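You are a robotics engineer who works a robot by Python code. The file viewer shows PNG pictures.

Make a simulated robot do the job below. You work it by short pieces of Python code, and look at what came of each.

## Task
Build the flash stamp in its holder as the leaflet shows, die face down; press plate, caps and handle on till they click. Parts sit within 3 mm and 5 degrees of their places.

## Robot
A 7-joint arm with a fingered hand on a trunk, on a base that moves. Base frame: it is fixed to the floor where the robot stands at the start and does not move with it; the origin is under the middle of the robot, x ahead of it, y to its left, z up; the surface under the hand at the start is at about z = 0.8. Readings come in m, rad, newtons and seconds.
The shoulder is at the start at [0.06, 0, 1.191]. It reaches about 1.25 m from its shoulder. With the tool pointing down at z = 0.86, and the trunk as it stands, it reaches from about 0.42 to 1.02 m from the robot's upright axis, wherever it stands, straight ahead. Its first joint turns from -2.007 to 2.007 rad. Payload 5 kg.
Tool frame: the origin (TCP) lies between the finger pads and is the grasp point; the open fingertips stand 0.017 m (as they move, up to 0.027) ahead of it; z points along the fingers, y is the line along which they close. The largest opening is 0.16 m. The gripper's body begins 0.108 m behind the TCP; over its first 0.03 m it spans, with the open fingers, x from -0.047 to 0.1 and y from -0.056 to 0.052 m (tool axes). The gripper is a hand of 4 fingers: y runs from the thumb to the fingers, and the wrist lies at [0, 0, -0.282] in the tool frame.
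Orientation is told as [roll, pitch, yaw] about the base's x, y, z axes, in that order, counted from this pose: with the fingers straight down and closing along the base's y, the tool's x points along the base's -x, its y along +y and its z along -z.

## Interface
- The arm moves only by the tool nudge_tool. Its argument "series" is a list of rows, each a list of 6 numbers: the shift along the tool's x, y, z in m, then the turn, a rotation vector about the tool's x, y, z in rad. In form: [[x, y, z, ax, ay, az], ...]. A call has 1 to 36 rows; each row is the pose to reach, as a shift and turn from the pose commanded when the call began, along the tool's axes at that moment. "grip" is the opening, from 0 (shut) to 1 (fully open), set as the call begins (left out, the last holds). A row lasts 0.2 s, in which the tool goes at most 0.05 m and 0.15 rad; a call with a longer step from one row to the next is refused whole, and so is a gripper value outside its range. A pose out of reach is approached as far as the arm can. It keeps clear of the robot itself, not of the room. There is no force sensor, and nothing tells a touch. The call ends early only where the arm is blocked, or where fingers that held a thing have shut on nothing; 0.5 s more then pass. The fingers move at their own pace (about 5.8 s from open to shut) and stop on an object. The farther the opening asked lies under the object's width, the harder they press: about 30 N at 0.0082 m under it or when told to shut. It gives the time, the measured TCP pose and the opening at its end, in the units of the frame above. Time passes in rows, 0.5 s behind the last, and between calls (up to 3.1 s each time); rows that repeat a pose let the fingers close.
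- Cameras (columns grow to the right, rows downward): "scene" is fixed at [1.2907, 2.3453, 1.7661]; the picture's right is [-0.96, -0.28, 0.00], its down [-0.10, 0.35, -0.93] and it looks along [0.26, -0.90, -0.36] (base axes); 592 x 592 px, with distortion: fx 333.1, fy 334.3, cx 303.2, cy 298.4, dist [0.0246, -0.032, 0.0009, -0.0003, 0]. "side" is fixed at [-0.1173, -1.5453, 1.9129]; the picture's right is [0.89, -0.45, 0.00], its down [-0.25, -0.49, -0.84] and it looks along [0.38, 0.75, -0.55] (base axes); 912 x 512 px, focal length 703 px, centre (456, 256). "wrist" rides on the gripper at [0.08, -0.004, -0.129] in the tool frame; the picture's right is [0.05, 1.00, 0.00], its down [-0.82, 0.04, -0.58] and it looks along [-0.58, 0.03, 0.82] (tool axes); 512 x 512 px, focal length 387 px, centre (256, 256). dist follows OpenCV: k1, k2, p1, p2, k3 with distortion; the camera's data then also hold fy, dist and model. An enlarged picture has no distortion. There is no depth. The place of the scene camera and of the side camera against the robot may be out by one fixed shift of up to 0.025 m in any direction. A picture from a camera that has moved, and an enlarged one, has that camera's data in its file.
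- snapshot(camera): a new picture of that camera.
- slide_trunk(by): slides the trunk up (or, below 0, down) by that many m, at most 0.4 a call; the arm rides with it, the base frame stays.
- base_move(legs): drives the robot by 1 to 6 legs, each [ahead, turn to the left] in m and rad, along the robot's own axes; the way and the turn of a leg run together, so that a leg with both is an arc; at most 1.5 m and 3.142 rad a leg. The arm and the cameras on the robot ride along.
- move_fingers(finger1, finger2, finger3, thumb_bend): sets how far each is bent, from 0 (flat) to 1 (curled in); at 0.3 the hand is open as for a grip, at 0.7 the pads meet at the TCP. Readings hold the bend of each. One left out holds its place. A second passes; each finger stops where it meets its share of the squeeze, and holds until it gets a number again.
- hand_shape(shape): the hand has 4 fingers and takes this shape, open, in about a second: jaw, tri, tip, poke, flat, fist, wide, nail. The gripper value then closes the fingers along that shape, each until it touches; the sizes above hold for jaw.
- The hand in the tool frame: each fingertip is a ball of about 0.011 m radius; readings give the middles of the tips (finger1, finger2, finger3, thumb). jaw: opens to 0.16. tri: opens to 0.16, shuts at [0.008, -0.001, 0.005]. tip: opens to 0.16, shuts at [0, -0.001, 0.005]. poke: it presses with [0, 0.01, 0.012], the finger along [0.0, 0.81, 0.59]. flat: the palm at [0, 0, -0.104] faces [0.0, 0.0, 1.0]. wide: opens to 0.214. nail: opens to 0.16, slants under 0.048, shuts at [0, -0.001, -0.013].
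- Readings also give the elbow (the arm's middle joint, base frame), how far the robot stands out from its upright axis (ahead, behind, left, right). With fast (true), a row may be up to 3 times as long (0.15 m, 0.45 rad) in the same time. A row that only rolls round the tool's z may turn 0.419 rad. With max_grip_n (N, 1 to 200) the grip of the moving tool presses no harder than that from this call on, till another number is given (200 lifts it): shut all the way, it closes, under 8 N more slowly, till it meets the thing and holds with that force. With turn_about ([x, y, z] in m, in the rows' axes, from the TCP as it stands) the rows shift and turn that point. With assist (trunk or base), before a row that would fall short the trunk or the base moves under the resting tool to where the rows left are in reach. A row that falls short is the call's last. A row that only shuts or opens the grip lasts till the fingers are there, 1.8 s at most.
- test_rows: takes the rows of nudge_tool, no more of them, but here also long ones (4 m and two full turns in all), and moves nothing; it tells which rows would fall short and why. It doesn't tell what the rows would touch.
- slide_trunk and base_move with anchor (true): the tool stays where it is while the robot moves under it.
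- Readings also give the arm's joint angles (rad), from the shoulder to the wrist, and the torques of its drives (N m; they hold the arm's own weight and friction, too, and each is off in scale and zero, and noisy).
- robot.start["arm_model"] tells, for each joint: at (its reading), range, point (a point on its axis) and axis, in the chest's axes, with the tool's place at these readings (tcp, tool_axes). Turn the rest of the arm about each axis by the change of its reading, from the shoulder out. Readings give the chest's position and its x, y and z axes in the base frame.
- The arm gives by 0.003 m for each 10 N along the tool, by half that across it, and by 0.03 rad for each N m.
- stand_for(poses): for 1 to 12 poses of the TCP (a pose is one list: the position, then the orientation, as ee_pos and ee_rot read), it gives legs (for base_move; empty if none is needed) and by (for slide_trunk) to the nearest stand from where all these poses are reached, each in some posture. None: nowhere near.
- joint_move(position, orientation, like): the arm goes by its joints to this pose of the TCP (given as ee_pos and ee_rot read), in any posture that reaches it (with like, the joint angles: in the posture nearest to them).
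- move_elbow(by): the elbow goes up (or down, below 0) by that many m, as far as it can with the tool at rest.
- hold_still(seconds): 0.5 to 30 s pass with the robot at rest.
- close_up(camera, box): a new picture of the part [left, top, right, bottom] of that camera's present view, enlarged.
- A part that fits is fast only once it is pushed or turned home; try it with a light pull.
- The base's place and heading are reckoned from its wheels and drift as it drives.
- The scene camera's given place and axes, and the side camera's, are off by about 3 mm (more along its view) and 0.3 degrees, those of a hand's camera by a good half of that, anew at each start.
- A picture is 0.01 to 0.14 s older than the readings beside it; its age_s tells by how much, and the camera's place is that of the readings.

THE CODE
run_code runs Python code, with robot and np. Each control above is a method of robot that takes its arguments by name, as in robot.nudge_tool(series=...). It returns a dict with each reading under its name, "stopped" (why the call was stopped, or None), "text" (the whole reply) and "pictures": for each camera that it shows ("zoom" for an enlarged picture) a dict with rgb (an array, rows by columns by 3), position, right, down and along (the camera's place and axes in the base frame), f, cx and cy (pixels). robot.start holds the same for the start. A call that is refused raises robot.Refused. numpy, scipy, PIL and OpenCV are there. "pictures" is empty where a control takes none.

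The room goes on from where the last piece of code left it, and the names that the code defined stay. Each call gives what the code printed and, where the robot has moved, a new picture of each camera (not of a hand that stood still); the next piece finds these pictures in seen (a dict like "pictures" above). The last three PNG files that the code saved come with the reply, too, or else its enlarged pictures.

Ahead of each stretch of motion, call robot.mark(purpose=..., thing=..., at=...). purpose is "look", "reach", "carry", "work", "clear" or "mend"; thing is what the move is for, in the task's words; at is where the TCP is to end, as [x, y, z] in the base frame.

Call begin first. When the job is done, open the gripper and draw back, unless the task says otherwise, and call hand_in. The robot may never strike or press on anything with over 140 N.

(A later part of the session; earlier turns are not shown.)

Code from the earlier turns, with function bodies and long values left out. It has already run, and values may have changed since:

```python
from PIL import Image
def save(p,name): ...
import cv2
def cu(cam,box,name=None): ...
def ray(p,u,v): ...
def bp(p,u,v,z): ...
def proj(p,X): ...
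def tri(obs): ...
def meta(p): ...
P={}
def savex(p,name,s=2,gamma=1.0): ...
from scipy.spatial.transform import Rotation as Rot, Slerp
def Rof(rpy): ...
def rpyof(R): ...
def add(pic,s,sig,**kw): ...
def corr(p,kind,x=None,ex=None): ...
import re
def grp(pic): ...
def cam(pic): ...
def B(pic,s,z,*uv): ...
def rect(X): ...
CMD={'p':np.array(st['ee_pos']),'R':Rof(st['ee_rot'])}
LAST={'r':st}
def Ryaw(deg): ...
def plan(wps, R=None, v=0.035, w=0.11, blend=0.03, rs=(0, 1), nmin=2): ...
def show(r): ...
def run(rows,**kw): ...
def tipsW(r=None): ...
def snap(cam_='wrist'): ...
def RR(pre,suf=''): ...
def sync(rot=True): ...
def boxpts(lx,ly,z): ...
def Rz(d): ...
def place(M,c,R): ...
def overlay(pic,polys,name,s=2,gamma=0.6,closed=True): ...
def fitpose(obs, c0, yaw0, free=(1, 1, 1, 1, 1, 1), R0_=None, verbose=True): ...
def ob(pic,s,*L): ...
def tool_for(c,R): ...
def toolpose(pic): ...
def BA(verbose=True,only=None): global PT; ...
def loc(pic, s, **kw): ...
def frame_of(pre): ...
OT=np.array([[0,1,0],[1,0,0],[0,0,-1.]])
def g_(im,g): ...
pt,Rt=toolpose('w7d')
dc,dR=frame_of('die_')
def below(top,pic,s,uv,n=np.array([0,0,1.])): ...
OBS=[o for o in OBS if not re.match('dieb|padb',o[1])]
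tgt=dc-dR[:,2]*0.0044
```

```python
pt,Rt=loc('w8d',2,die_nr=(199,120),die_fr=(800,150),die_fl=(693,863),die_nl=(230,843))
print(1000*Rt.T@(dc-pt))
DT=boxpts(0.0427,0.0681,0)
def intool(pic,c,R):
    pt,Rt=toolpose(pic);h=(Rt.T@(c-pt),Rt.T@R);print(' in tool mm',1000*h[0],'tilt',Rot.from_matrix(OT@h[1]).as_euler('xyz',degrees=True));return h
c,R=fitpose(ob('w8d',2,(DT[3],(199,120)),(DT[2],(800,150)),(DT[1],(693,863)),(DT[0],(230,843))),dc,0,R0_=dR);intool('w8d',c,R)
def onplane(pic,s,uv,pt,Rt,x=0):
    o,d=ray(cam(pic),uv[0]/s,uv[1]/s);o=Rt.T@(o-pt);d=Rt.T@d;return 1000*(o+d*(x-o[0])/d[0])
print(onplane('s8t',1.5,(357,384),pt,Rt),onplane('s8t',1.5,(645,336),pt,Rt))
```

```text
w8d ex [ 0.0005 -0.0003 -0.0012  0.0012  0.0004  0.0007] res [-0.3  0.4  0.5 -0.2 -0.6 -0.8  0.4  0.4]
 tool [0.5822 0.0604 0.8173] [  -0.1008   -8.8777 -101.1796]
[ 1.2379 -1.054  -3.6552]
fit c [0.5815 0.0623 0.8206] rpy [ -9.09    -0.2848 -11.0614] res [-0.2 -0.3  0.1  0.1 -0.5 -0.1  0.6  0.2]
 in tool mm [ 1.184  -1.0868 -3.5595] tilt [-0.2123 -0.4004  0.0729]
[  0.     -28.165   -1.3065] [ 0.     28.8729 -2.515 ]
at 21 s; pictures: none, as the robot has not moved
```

```python
CMD['p']=pt.copy()
r=run([[0.0008,-0.0006,0.0014,0,0,0]])
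r=run([[0]*6],grip=0,max_grip_n=6)
P['w9d']=cu('wrist',[150,120,370,340]); savex(P['w9d'],'a.png',2,0.55)
P['s9t']=cu('side',[393,217,483,267]); savex(P['s9t'],'b.png',1.5,0.5)
```

```text
stopped None t 21.2 pos [0.5813, 0.0627, 0.8158] rot [  -0.1146   -8.8236 -101.2989] open 0.0487
 cmd [0.5817 0.0611 0.8158] [  -0.05   -8.93 -101.2 ] err mm [-0.4213  1.6137  0.0382]
 tips [[0.0294, 0.1248, -0.0151], [-0.0002, 0.0341, -0.012], [-0.0303, 0.1238, -0.0147], [0.0001, -0.0371, -0.0147]] bend [0.02, 0.62, 0.01, 0.45]
 q [-0.335, 0.759, -0.166, 2.11, -0.086, 0.344, 0.489] tau [-1.36, -36.64, -0.46, -4.54, -0.02, 0.34, 0.05] elbow [0.4156, 0.1162, 1.5231] chest [-0.0002, 0.0, 1.1917]
stopped None t 22.7 pos [0.581, 0.0626, 0.8162] rot [   0.       -8.8236 -101.2989] open 0.0334
 cmd [0.5817 0.0611 0.8158] [  -0.05   -8.93 -101.2 ] err mm [-0.7213  1.5137  0.4382]
 tips [[0.0303, 0.117, -0.0092], [-0.0001, 0.0256, -0.0115], [-0.0299, 0.1135, -0.0048], [-0.0001, -0.0306, -0.0128]] bend [0.09, 0.67, 0.11, 0.51]
 q [-0.335, 0.759, -0.166, 2.114, -0.086, 0.339, 0.489] tau [-0.23, -35.41, -0.14, -3.21, 0.0, 0.71, -0.11] elbow [0.4156, 0.1162, 1.5231] chest [-0.0002, 0.0, 1.1917]
at 23 s; pictures: scene, wrist, side, a.png, b.png
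```

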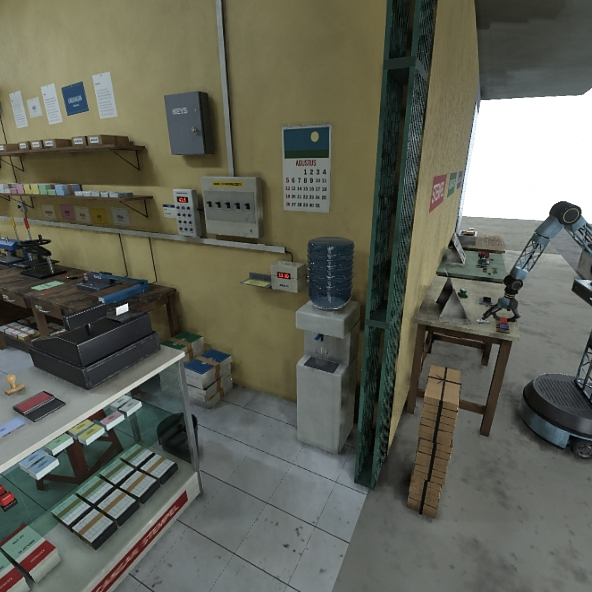

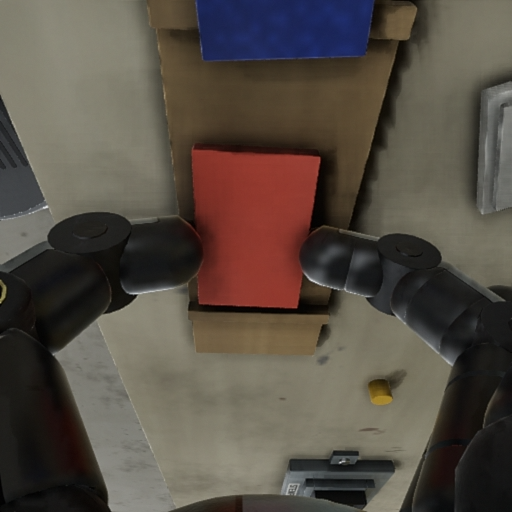

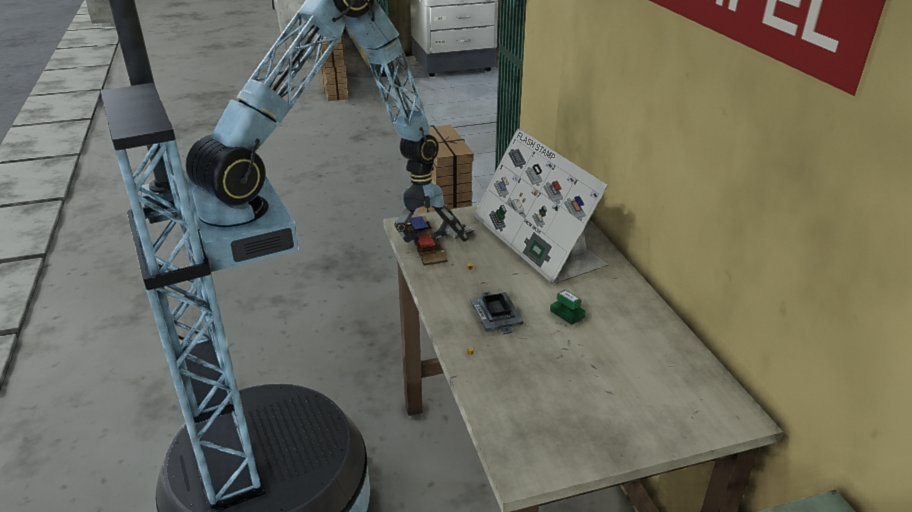

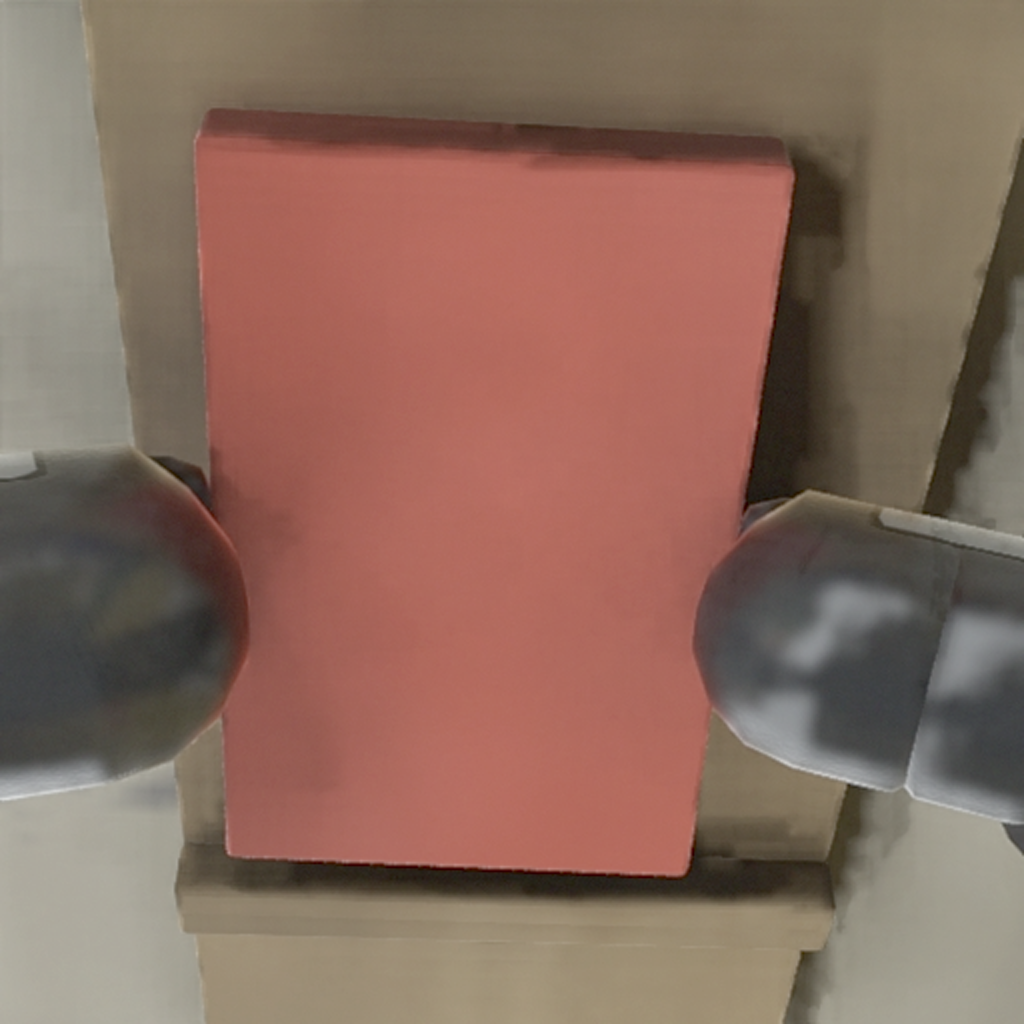

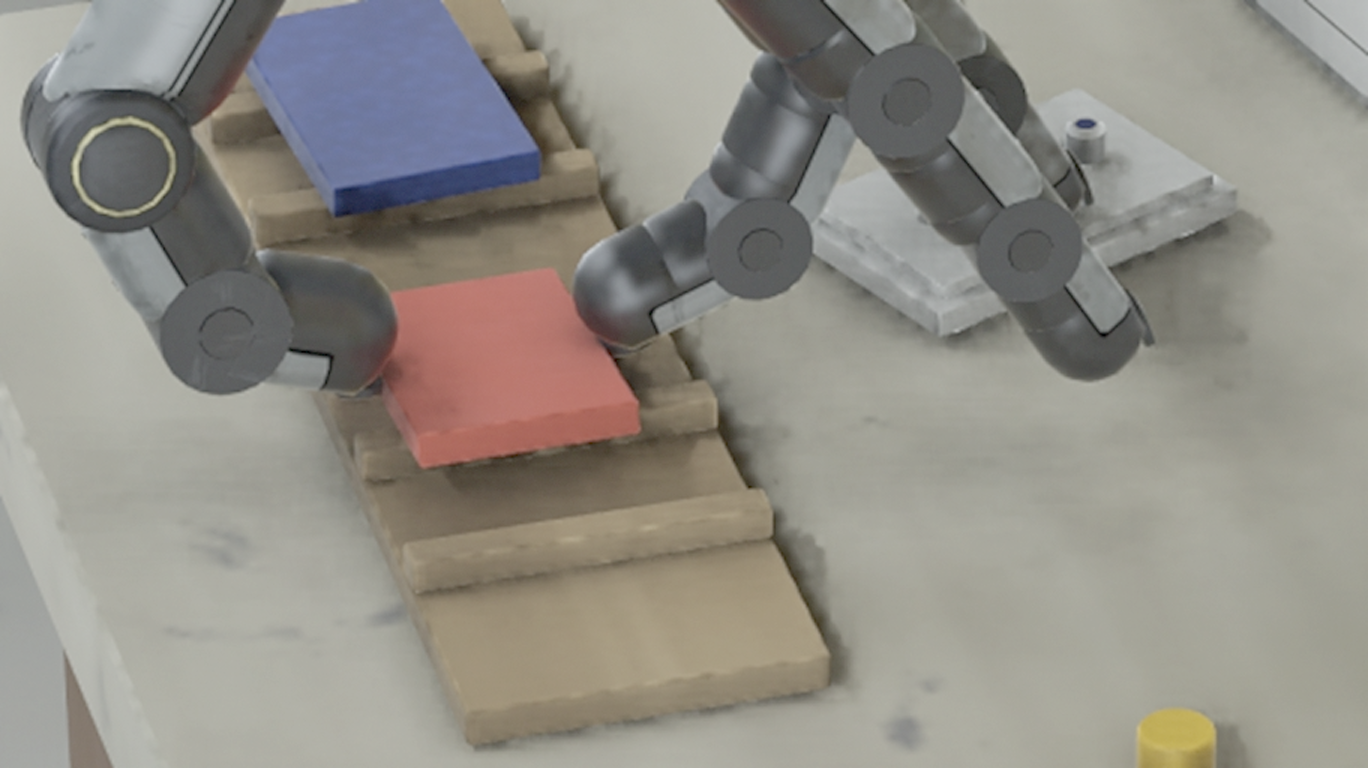

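```python
robot.mark(purpose='carry',thing='die',at=[0.6085,-0.3105,0.834])
r=run(plan([CMD['p']+[0,0.001,0.028]],v=0.008))
P['w10d']=cu('wrist',[150,120,370,340]); savex(P['w10d'],'a.png',2,0.55)
P['s10t']=cu('side',[393,207,483,257]); savex(P['s10t'],'b.png',1.5,0.5)
P['c10n']=cu('scene',[492,305,520,325]); savex(P['c10n']['rgb'][230:480,130:430],'c.png',4,0.5)
```

```text
stopped None t 24.4 pos [0.5819, 0.0622, 0.8462] rot [  -0.1146   -8.8236 -101.2989] open 0.0333
 cmd [0.5817 0.0621 0.8438] [  -0.05   -8.93 -101.2 ] err mm [0.1787 0.1137 2.4382]
 tips [[0.0296, 0.0952, 0.004], [-0.0001, 0.0256, -0.0115], [-0.0292, 0.0942, 0.0041], [-0.0001, -0.0306, -0.0128]] bend [0.27, 0.67, 0.27, 0.51]
 q [-0.339, 0.702, -0.169, 2.121, -0.087, 0.389, 0.483] tau [-0.5, -34.78, -1.08, -5.27, -0.06, 0.41, -0.06] elbow [0.3983, 0.1109, 1.5457] chest [-0.0001, 0.0001, 1.1917]
at 24 s; pictures: scene, wrist, side, a.png, b.png, c.png
```

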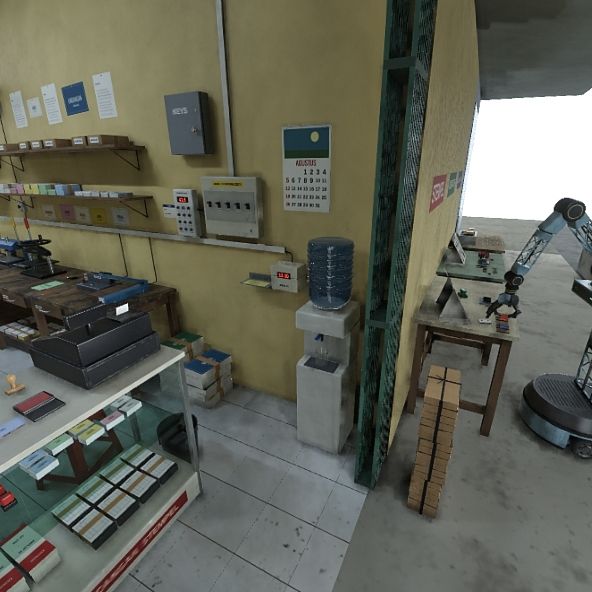

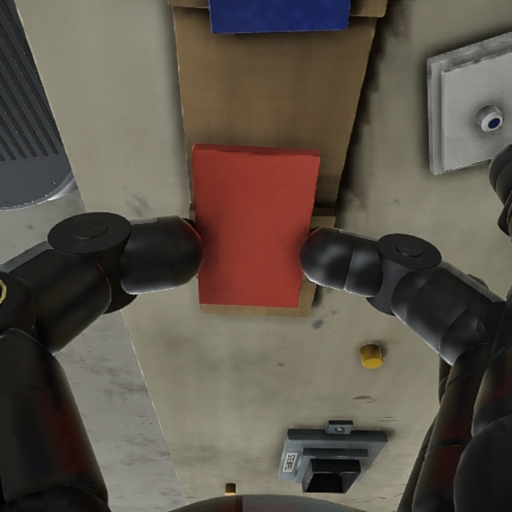

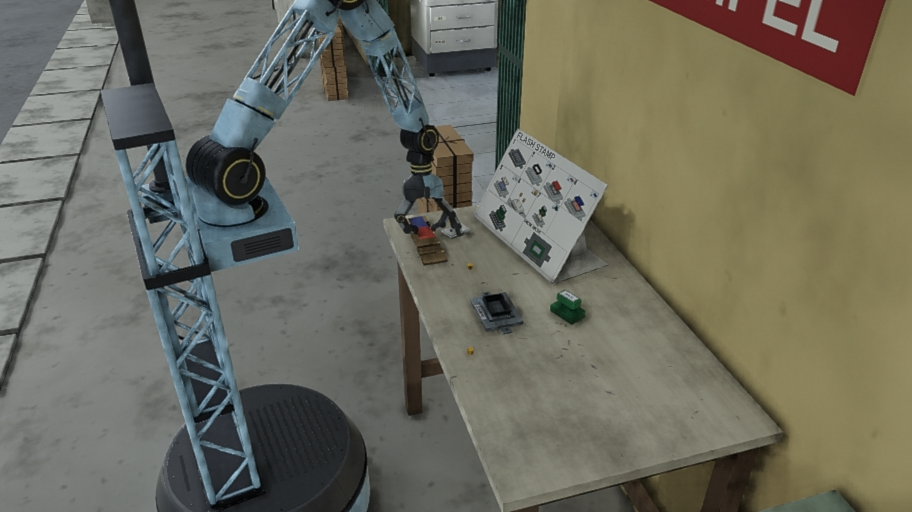

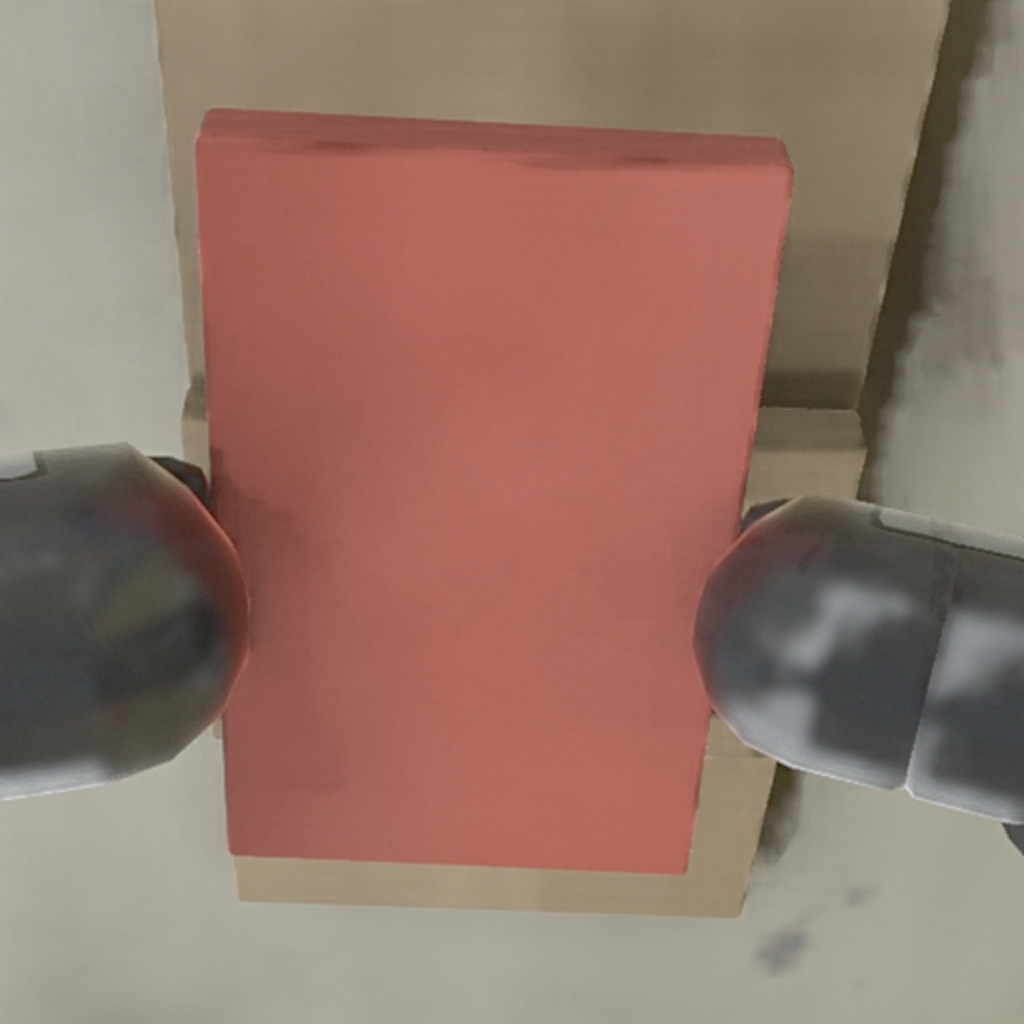

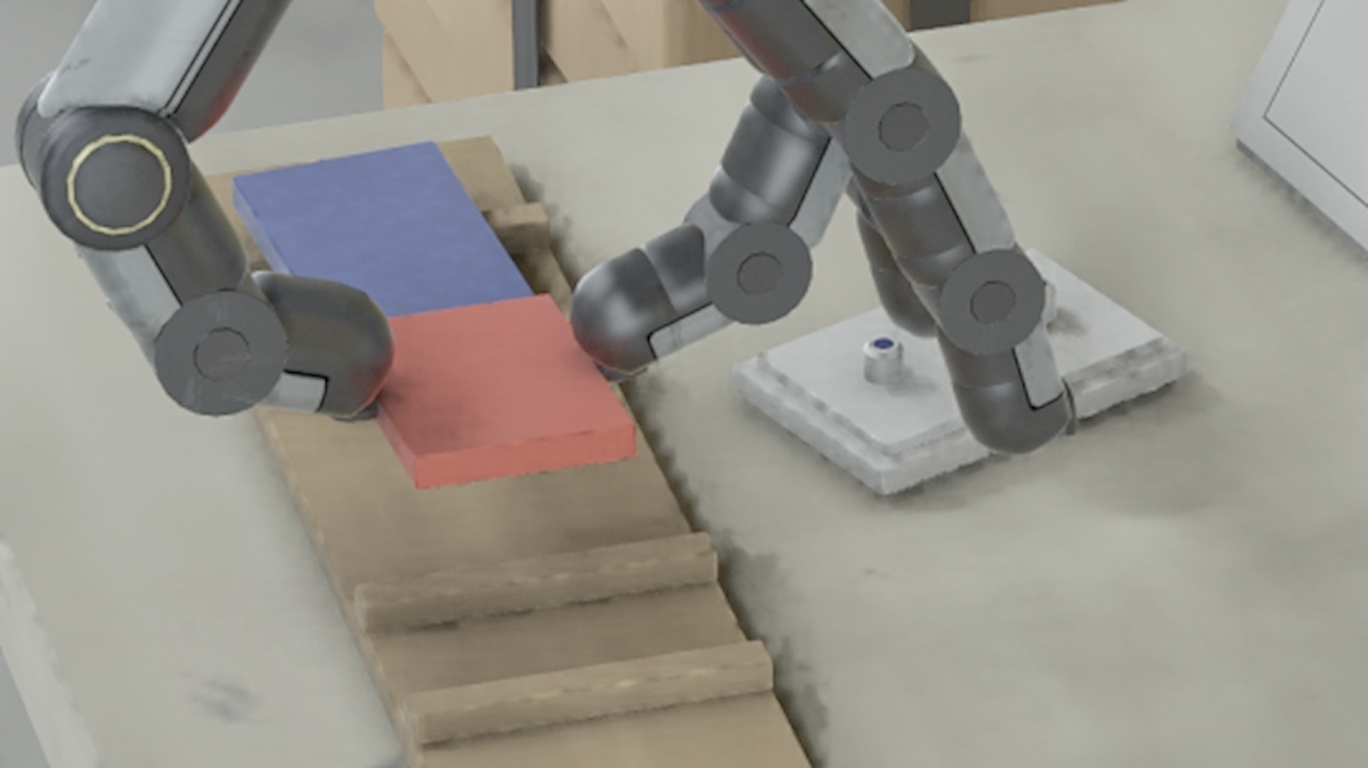

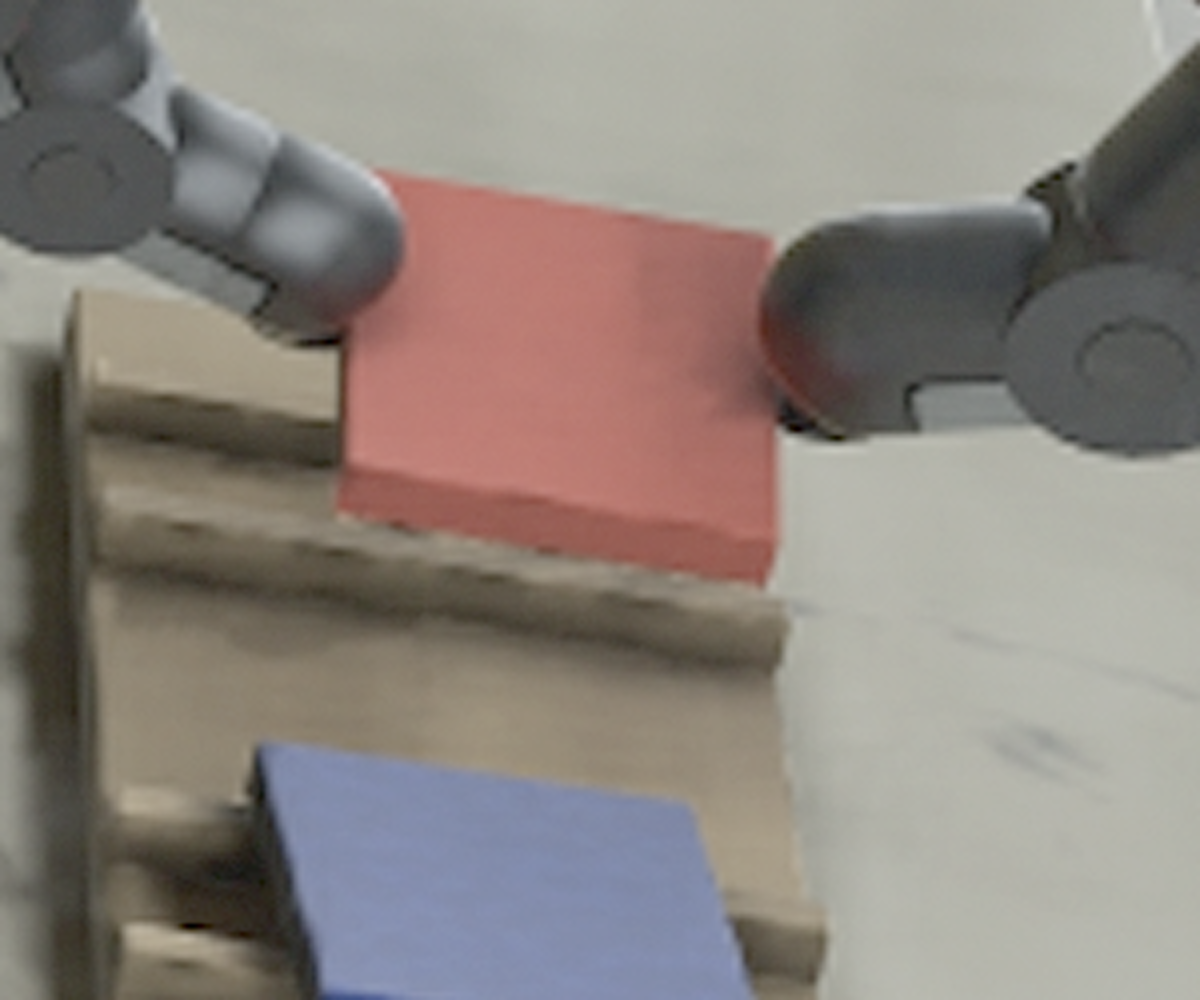

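```python
c,R=fitpose(ob('w10d',2,(DT[3],(195,137)),(DT[2],(795,168)),(DT[1],(688,875)),(DT[0],(229,854))),dc+[0,0,0.03],0,R0_=dR);HELD=intool('w10d',c,R)
HC=np.array([0.6076,-0.3104,0.8320]);HY=-11.0
CMD['p'],_=toolpose('w10d');CMD['p']=(CMD['p']+np.array(LAST['r']['ee_pos']))/2;CMD['R']=Rof(np.radians([-0.1,-8.85,-101.25]))
pp,RRt=tool_for(HC+[0,0,0.007+0.005],HY);print(pp,np.degrees(rpyof(RRt)))
robot.mark(purpose='carry',thing='die',at=pp.tolist())
r=run(plan([CMD['p']+[0,-0.02,0.035],pp+[0,0.005,0.04],pp],RRt,v=0.03,blend=0.06,rs=(0.1,0.8)))
P['w11f']=cu('wrist',[120,75,400,355]); savex(P['w11f'],'a.png',2,0.5)
P['s11t']=cu('side',[452,284,542,335]); savex(P['s11t'],'b.png',1.5,0.6)
```

```text
fit c [0.5802 0.0631 0.8513] rpy [ -9.1076  -0.5319 -10.9758] res [ 0.  -0.1 -0.1  0.1  0.2 -0.1 -0.1  0. ]
 in tool mm [ 0.0082 -1.3445 -3.8636] tilt [-0.146  -0.6949  0.0994]
[ 0.6089 -0.3106  0.8401] [  -0.6951    0.1448 -101.0994]
stopped None t 28.1 pos [0.6098, -0.311, 0.8392] rot [  -0.6303    0.0573 -101.1271] open 0.0333
 cmd [ 0.6089 -0.3106  0.8401] [  -0.6951    0.1448 -101.0994] err mm [ 0.9264 -0.3518 -0.9204]
 tips [[0.0296, 0.0952, 0.004], [-0.0001, 0.0256, -0.0115], [-0.0297, 0.0946, 0.006], [-0.0001, -0.0306, -0.0128]] bend [0.27, 0.67, 0.27, 0.51]
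 q [0.557, 0.792, 0.056, 1.876, -0.091, 0.485, -0.243] tau [-0.66, -40.51, 2.74, -7.18, -0.01, 0.16, 0.04] elbow [0.3872, -0.2032, 1.5115] chest [-0.0003, -0.0001, 1.1919]
at 28 s; pictures: scene, wrist, side, a.png, b.png
```

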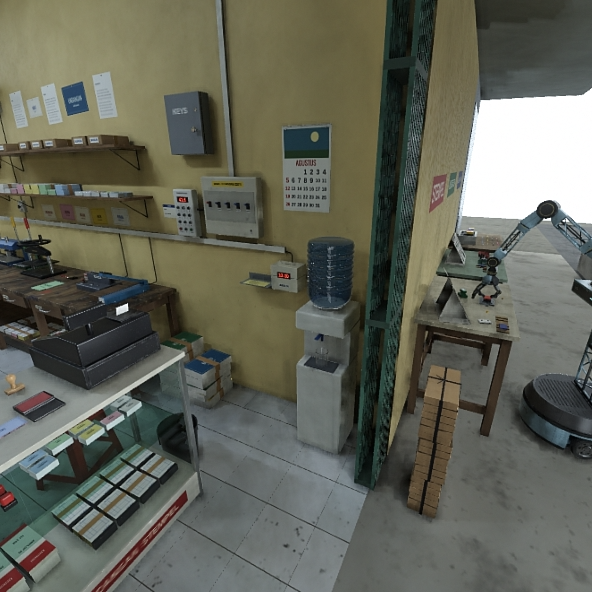

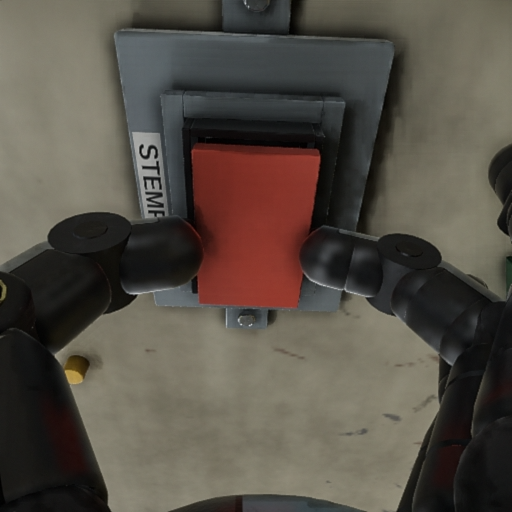

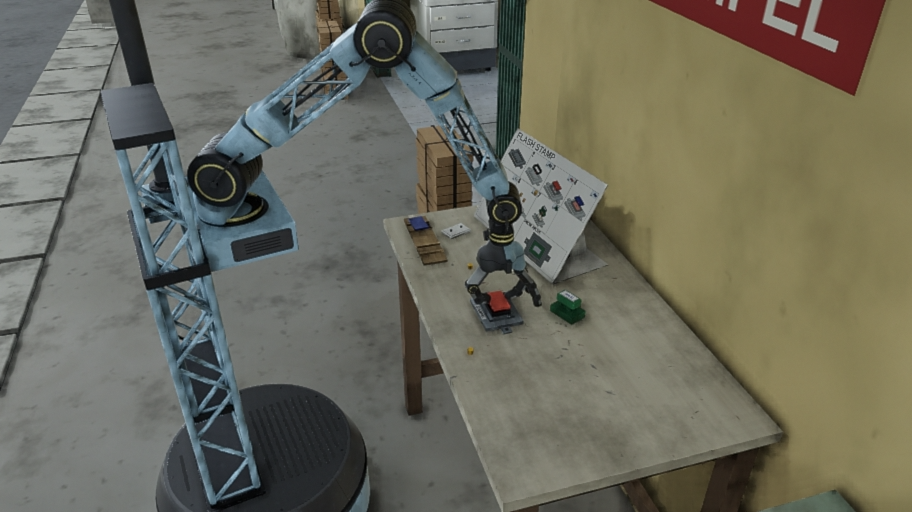

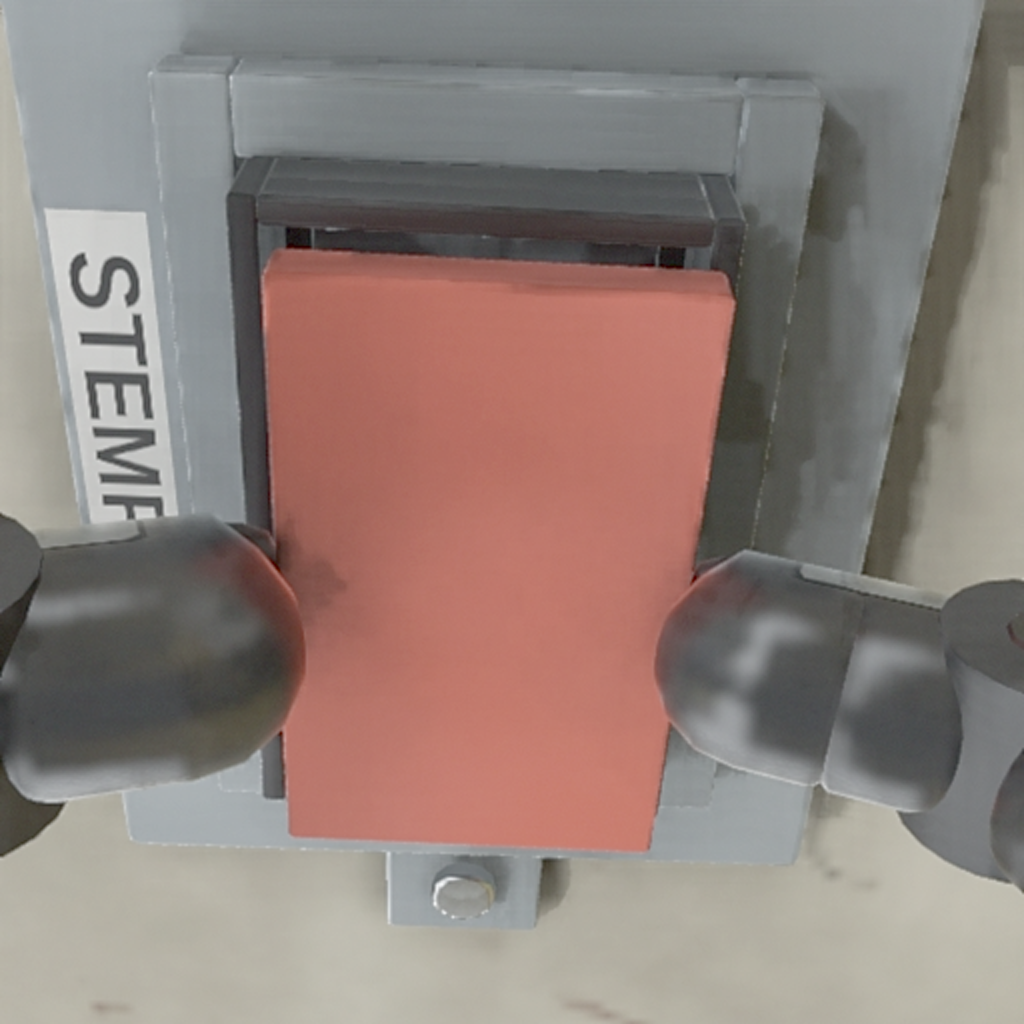

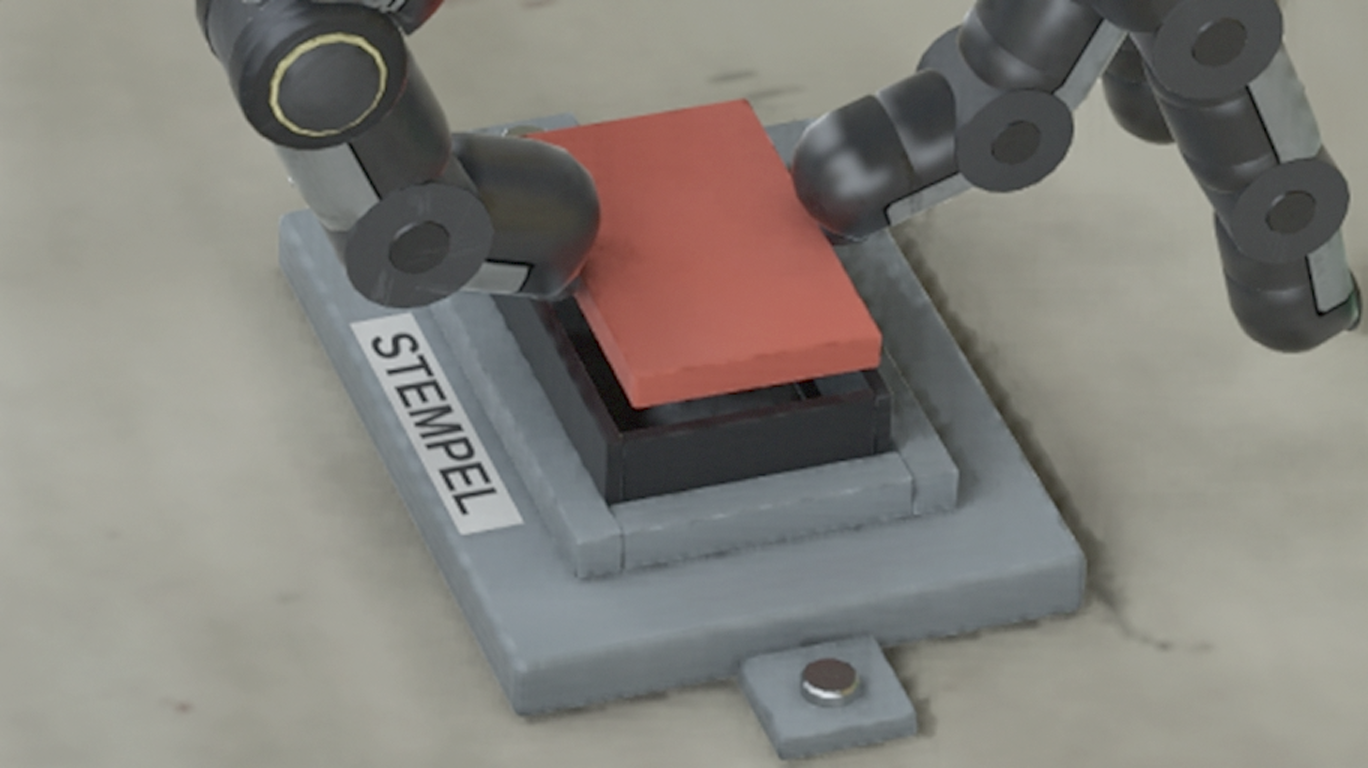

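```python
pt,Rt=loc('w11f',2,p_nr=(235,156),p_fr=(736,176),st3=(44,209),st4=(146,212),po_nl=(220,790),po_fl=(709,807),po_nr=(149,71),po_fr=(824,97),h_nr=(227,193),h_fr=(747,220),h_nl=(263,798),bolt1=(464,897))
o1=ob('w11f',2,(DT[3],(262,272)),(DT[2],(736,297)),(DT[1],(650,852)),(DT[0],(289,835)))
o2=ob('s11t',1.5,(DT[2],(748,98)),(DT[1],(882,335)),(DT[0],(635,377)))
def rel(c,R,C0=None,Y=None):
    C0=HC if C0 is None else C0;Y=HY if Y is None else Y
    print('  rel mm',1000*Rz(Y).T@(c-C0),'deg',Rot.from_matrix(Rz(Y).T@R).as_euler('xyz',degrees=True))
c,R=fitpose(o1,HC,HY);rel(c,R)
c,R=fitpose(o1+o2,HC,HY);rel(c,R);HELD=intool('w11f',c,R)
```

```text
w11f ex [ 0.0005 -0.0007  0.0007 -0.0015  0.      0.0011] res [-0.1 -0.2 -0.7 -0.4  0.1 -0.4 -0.3  0.2 -0.1  0.1  1.  -0.2  0.1  0.7
  0.3  1.1 -0.1 -0.7 -0.  -0.3  0.4  0.1 -0.3  0.4]
 tool [ 0.6102 -0.3106  0.8392] [  -0.5597   -0.0486 -101.078 ]
fit c [ 0.6089 -0.3101  0.8435] rpy [  0.199   -0.1508 -11.0497] res [ 0.  -0.1 -0.1  0.1  0.2 -0.1 -0.2  0. ]
  rel mm [ 1.264   0.5419 11.5128] deg [ 0.199  -0.1508 -0.0497]
fit c [ 0.6092 -0.3108  0.8425] rpy [  0.047    0.0011 -10.9789] res [ 2.7  1.6  0.2  1.2  1.2 -0.9  2.  -0.2 -3.4  1.  -3.2 -1.2 -1.6 -0.3]
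  rel mm [ 1.6037 -0.1147 10.499 ] deg [0.047  0.0011 0.0211]
 in tool mm [-0.4066 -1.0147 -3.2773] tilt [ 0.0946 -0.5586  0.0991]
at 28 s; pictures: none, as the robot has not moved
```

```python
CMD['p']=pt.copy()
tgt=CMD['p']+Rz(HY)@[-0.0015,-0.0002,-0.0034]
robot.mark(purpose='carry',thing='die',at=(tgt+[0,0,-0.003]).tolist())
r=run(plan([tgt],v=0.004))
P['w12f']=cu('wrist',[120,75,400,355]); savex(P['w12f'],'a.png',2,0.5)
P['s12t']=cu('side',[452,284,542,335]); savex(P['s12t'],'b.png',1.5,0.6)
P['c12t']=cu('scene',[462,275,512,325]); savex(P['c12t']['rgb'][170:370,170:420],'c.png',4,0.6)
```

```text
stopped None t 29.0 pos [0.6072, -0.3115, 0.8363] rot [  -0.5157    0.0573 -101.1271] open 0.0333
 cmd [ 0.6087 -0.3105  0.8358] [  -0.6951    0.1448 -101.0994] err mm [-1.4837 -0.9788  0.4884]
 tips [[0.0296, 0.0952, 0.004], [-0.0001, 0.0256, -0.0115], [-0.0297, 0.0946, 0.006], [-0.0001, -0.0306, -0.0128]] bend [0.27, 0.67, 0.27, 0.51]
 q [0.557, 0.796, 0.054, 1.88, -0.093, 0.476, -0.243] tau [-0.65, -39.84, 2.53, -7.16, 0.12, 0.2, -0.09] elbow [0.3876, -0.2044, 1.5102] chest [-0.0002, -0.0002, 1.1919]
at 29 s; pictures: scene, wrist, side, a.png, b.png, c.png
```

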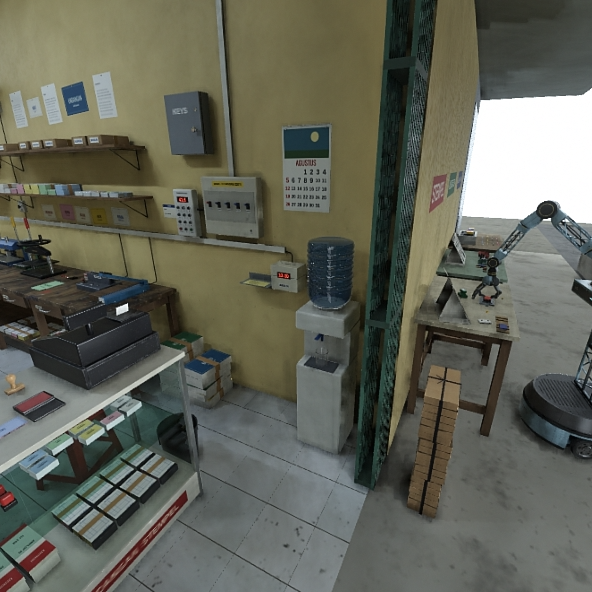

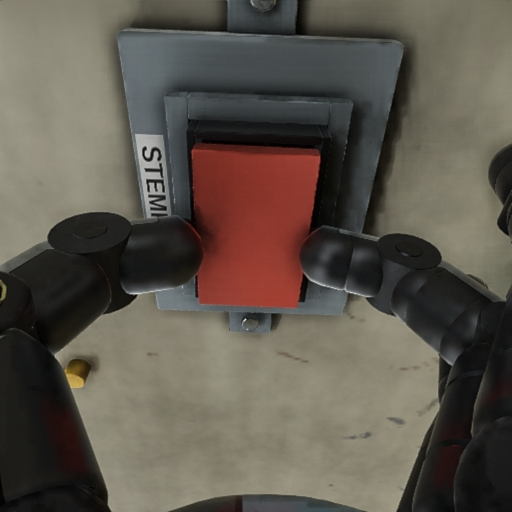

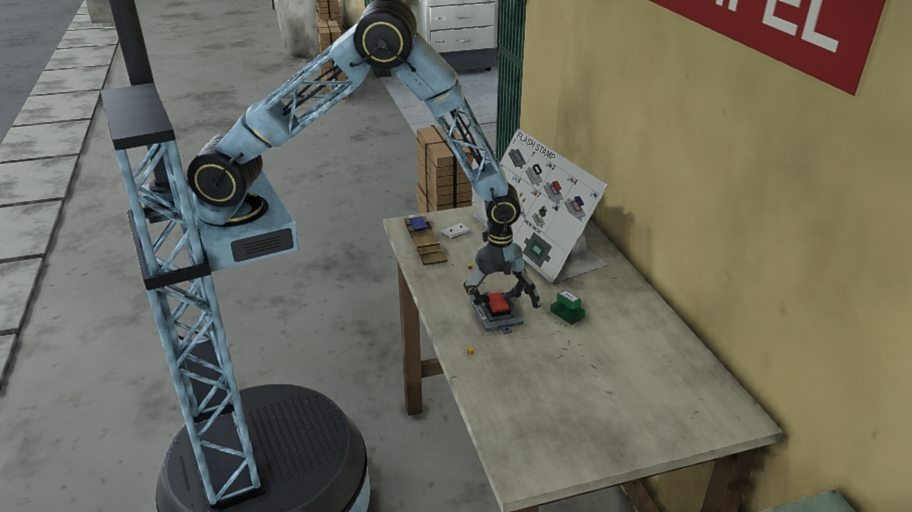

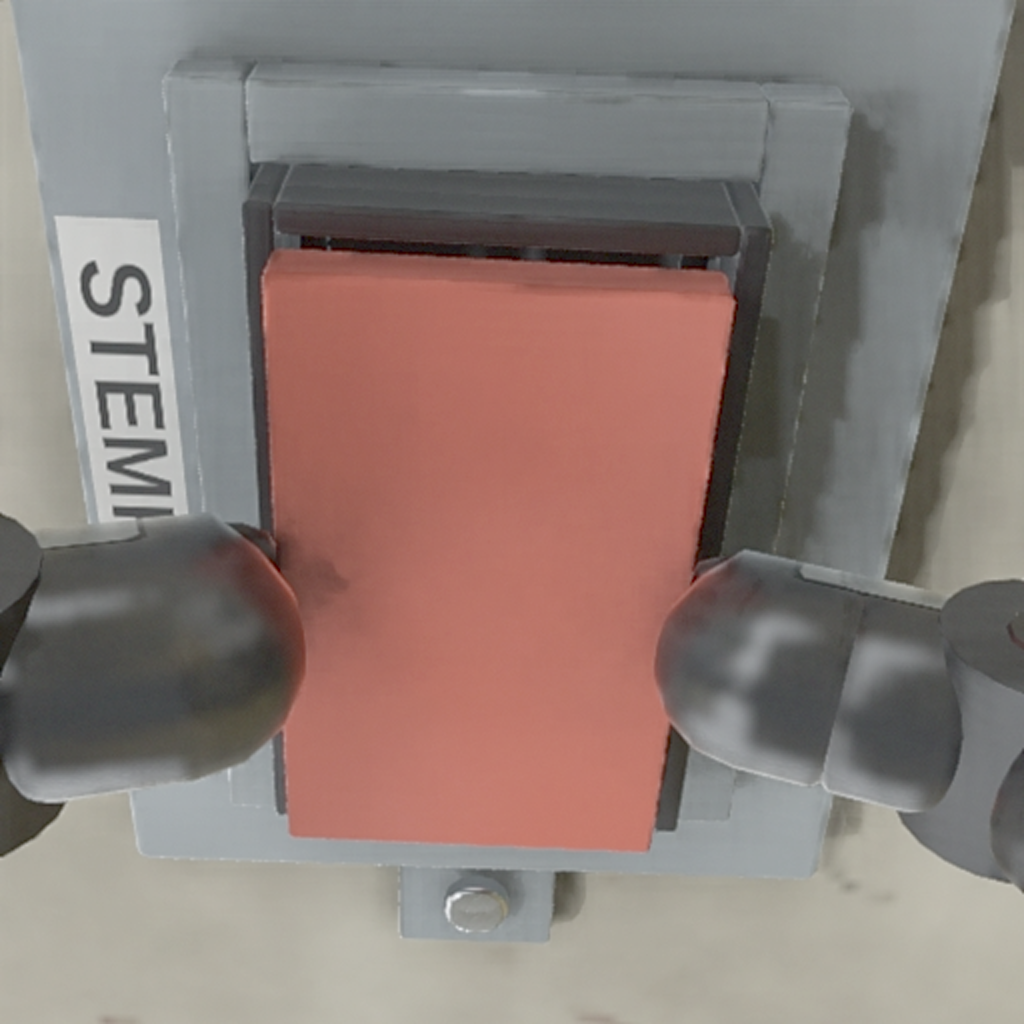

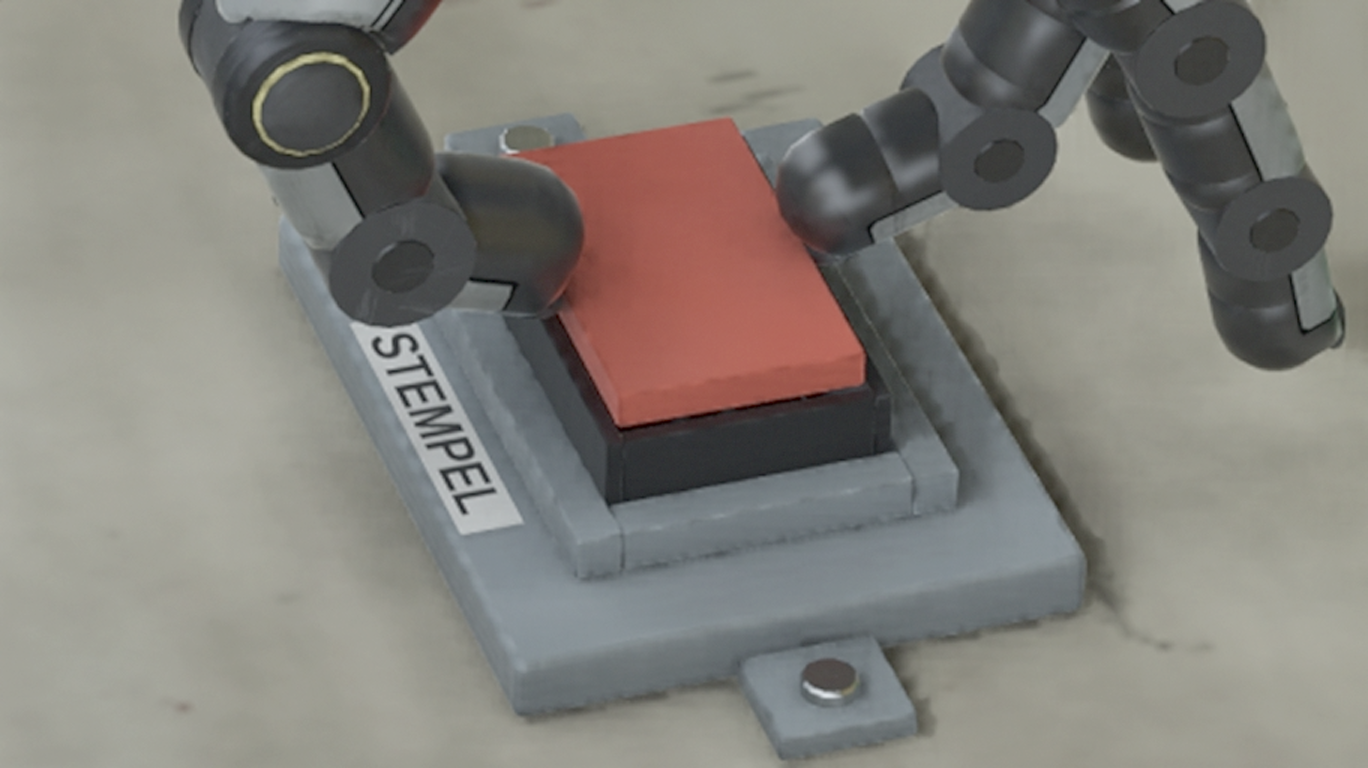

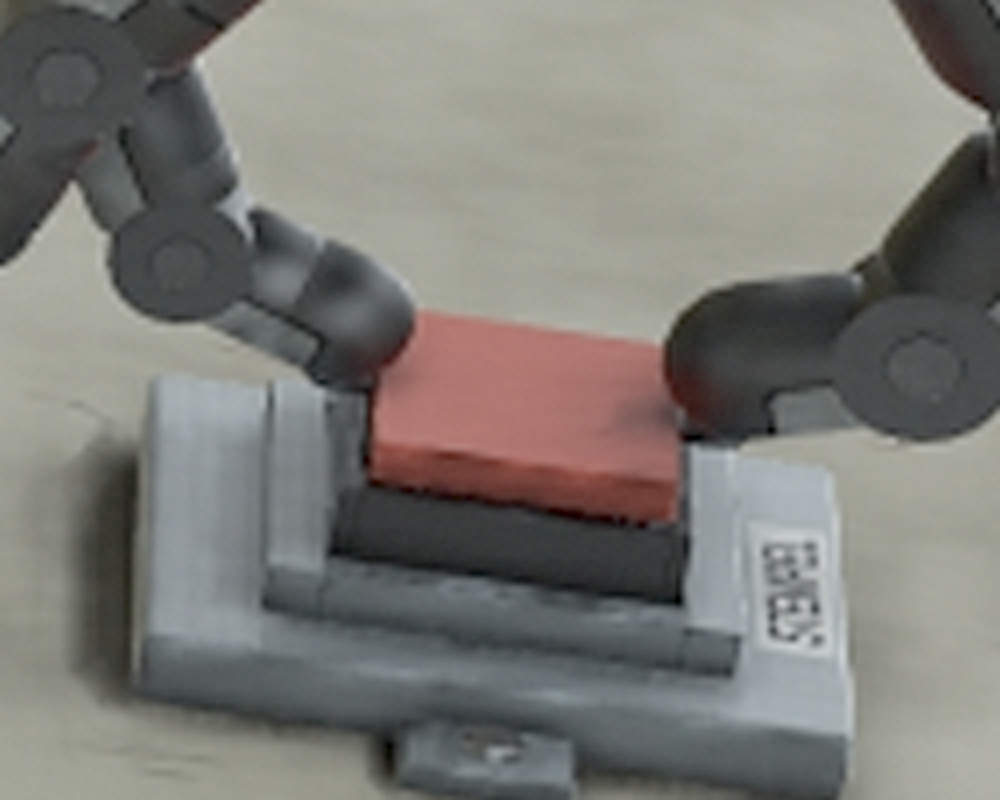

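```python
r=run([[0.0001,0.0006,0.0003,0,0,0],[0.0001,0.0006,0.0016,0,0,0],[0.0001,0.0006,0.003,0,0,0]])
P['w13f']=cu('wrist',[120,75,400,355]); savex(P['w13f'],'a.png',2,0.5)
P['s13t']=cu('side',[452,284,542,335]); savex(P['s13t'],'b.png',1.5,0.6)
P['c13t']=cu('scene',[462,275,512,325]); savex(P['c13t']['rgb'][170:370,170:420],'c.png',4,0.6)
```

```text
stopped None t 29.7 pos [0.6099, -0.31, 0.8339] rot [  -0.5157    0.0573 -101.1271] open 0.0334
 cmd [ 0.6093 -0.3105  0.8328] [  -0.6951    0.1448 -101.0994] err mm [0.6425 0.5241 1.0952]
 tips [[0.0296, 0.0952, 0.004], [-0.0001, 0.0256, -0.0115], [-0.0297, 0.0946, 0.006], [-0.0001, -0.0306, -0.0128]] bend [0.27, 0.67, 0.27, 0.51]
 q [0.553, 0.801, 0.054, 1.876, -0.091, 0.475, -0.241] tau [-0.91, -38.89, 3.71, -6.15, 0.32, 0.29, -0.04] elbow [0.3933, -0.2019, 1.5081] chest [-0.0003, -0.0002, 1.1919]
at 30 s; pictures: scene, wrist, side, a.png, b.png, c.png
```

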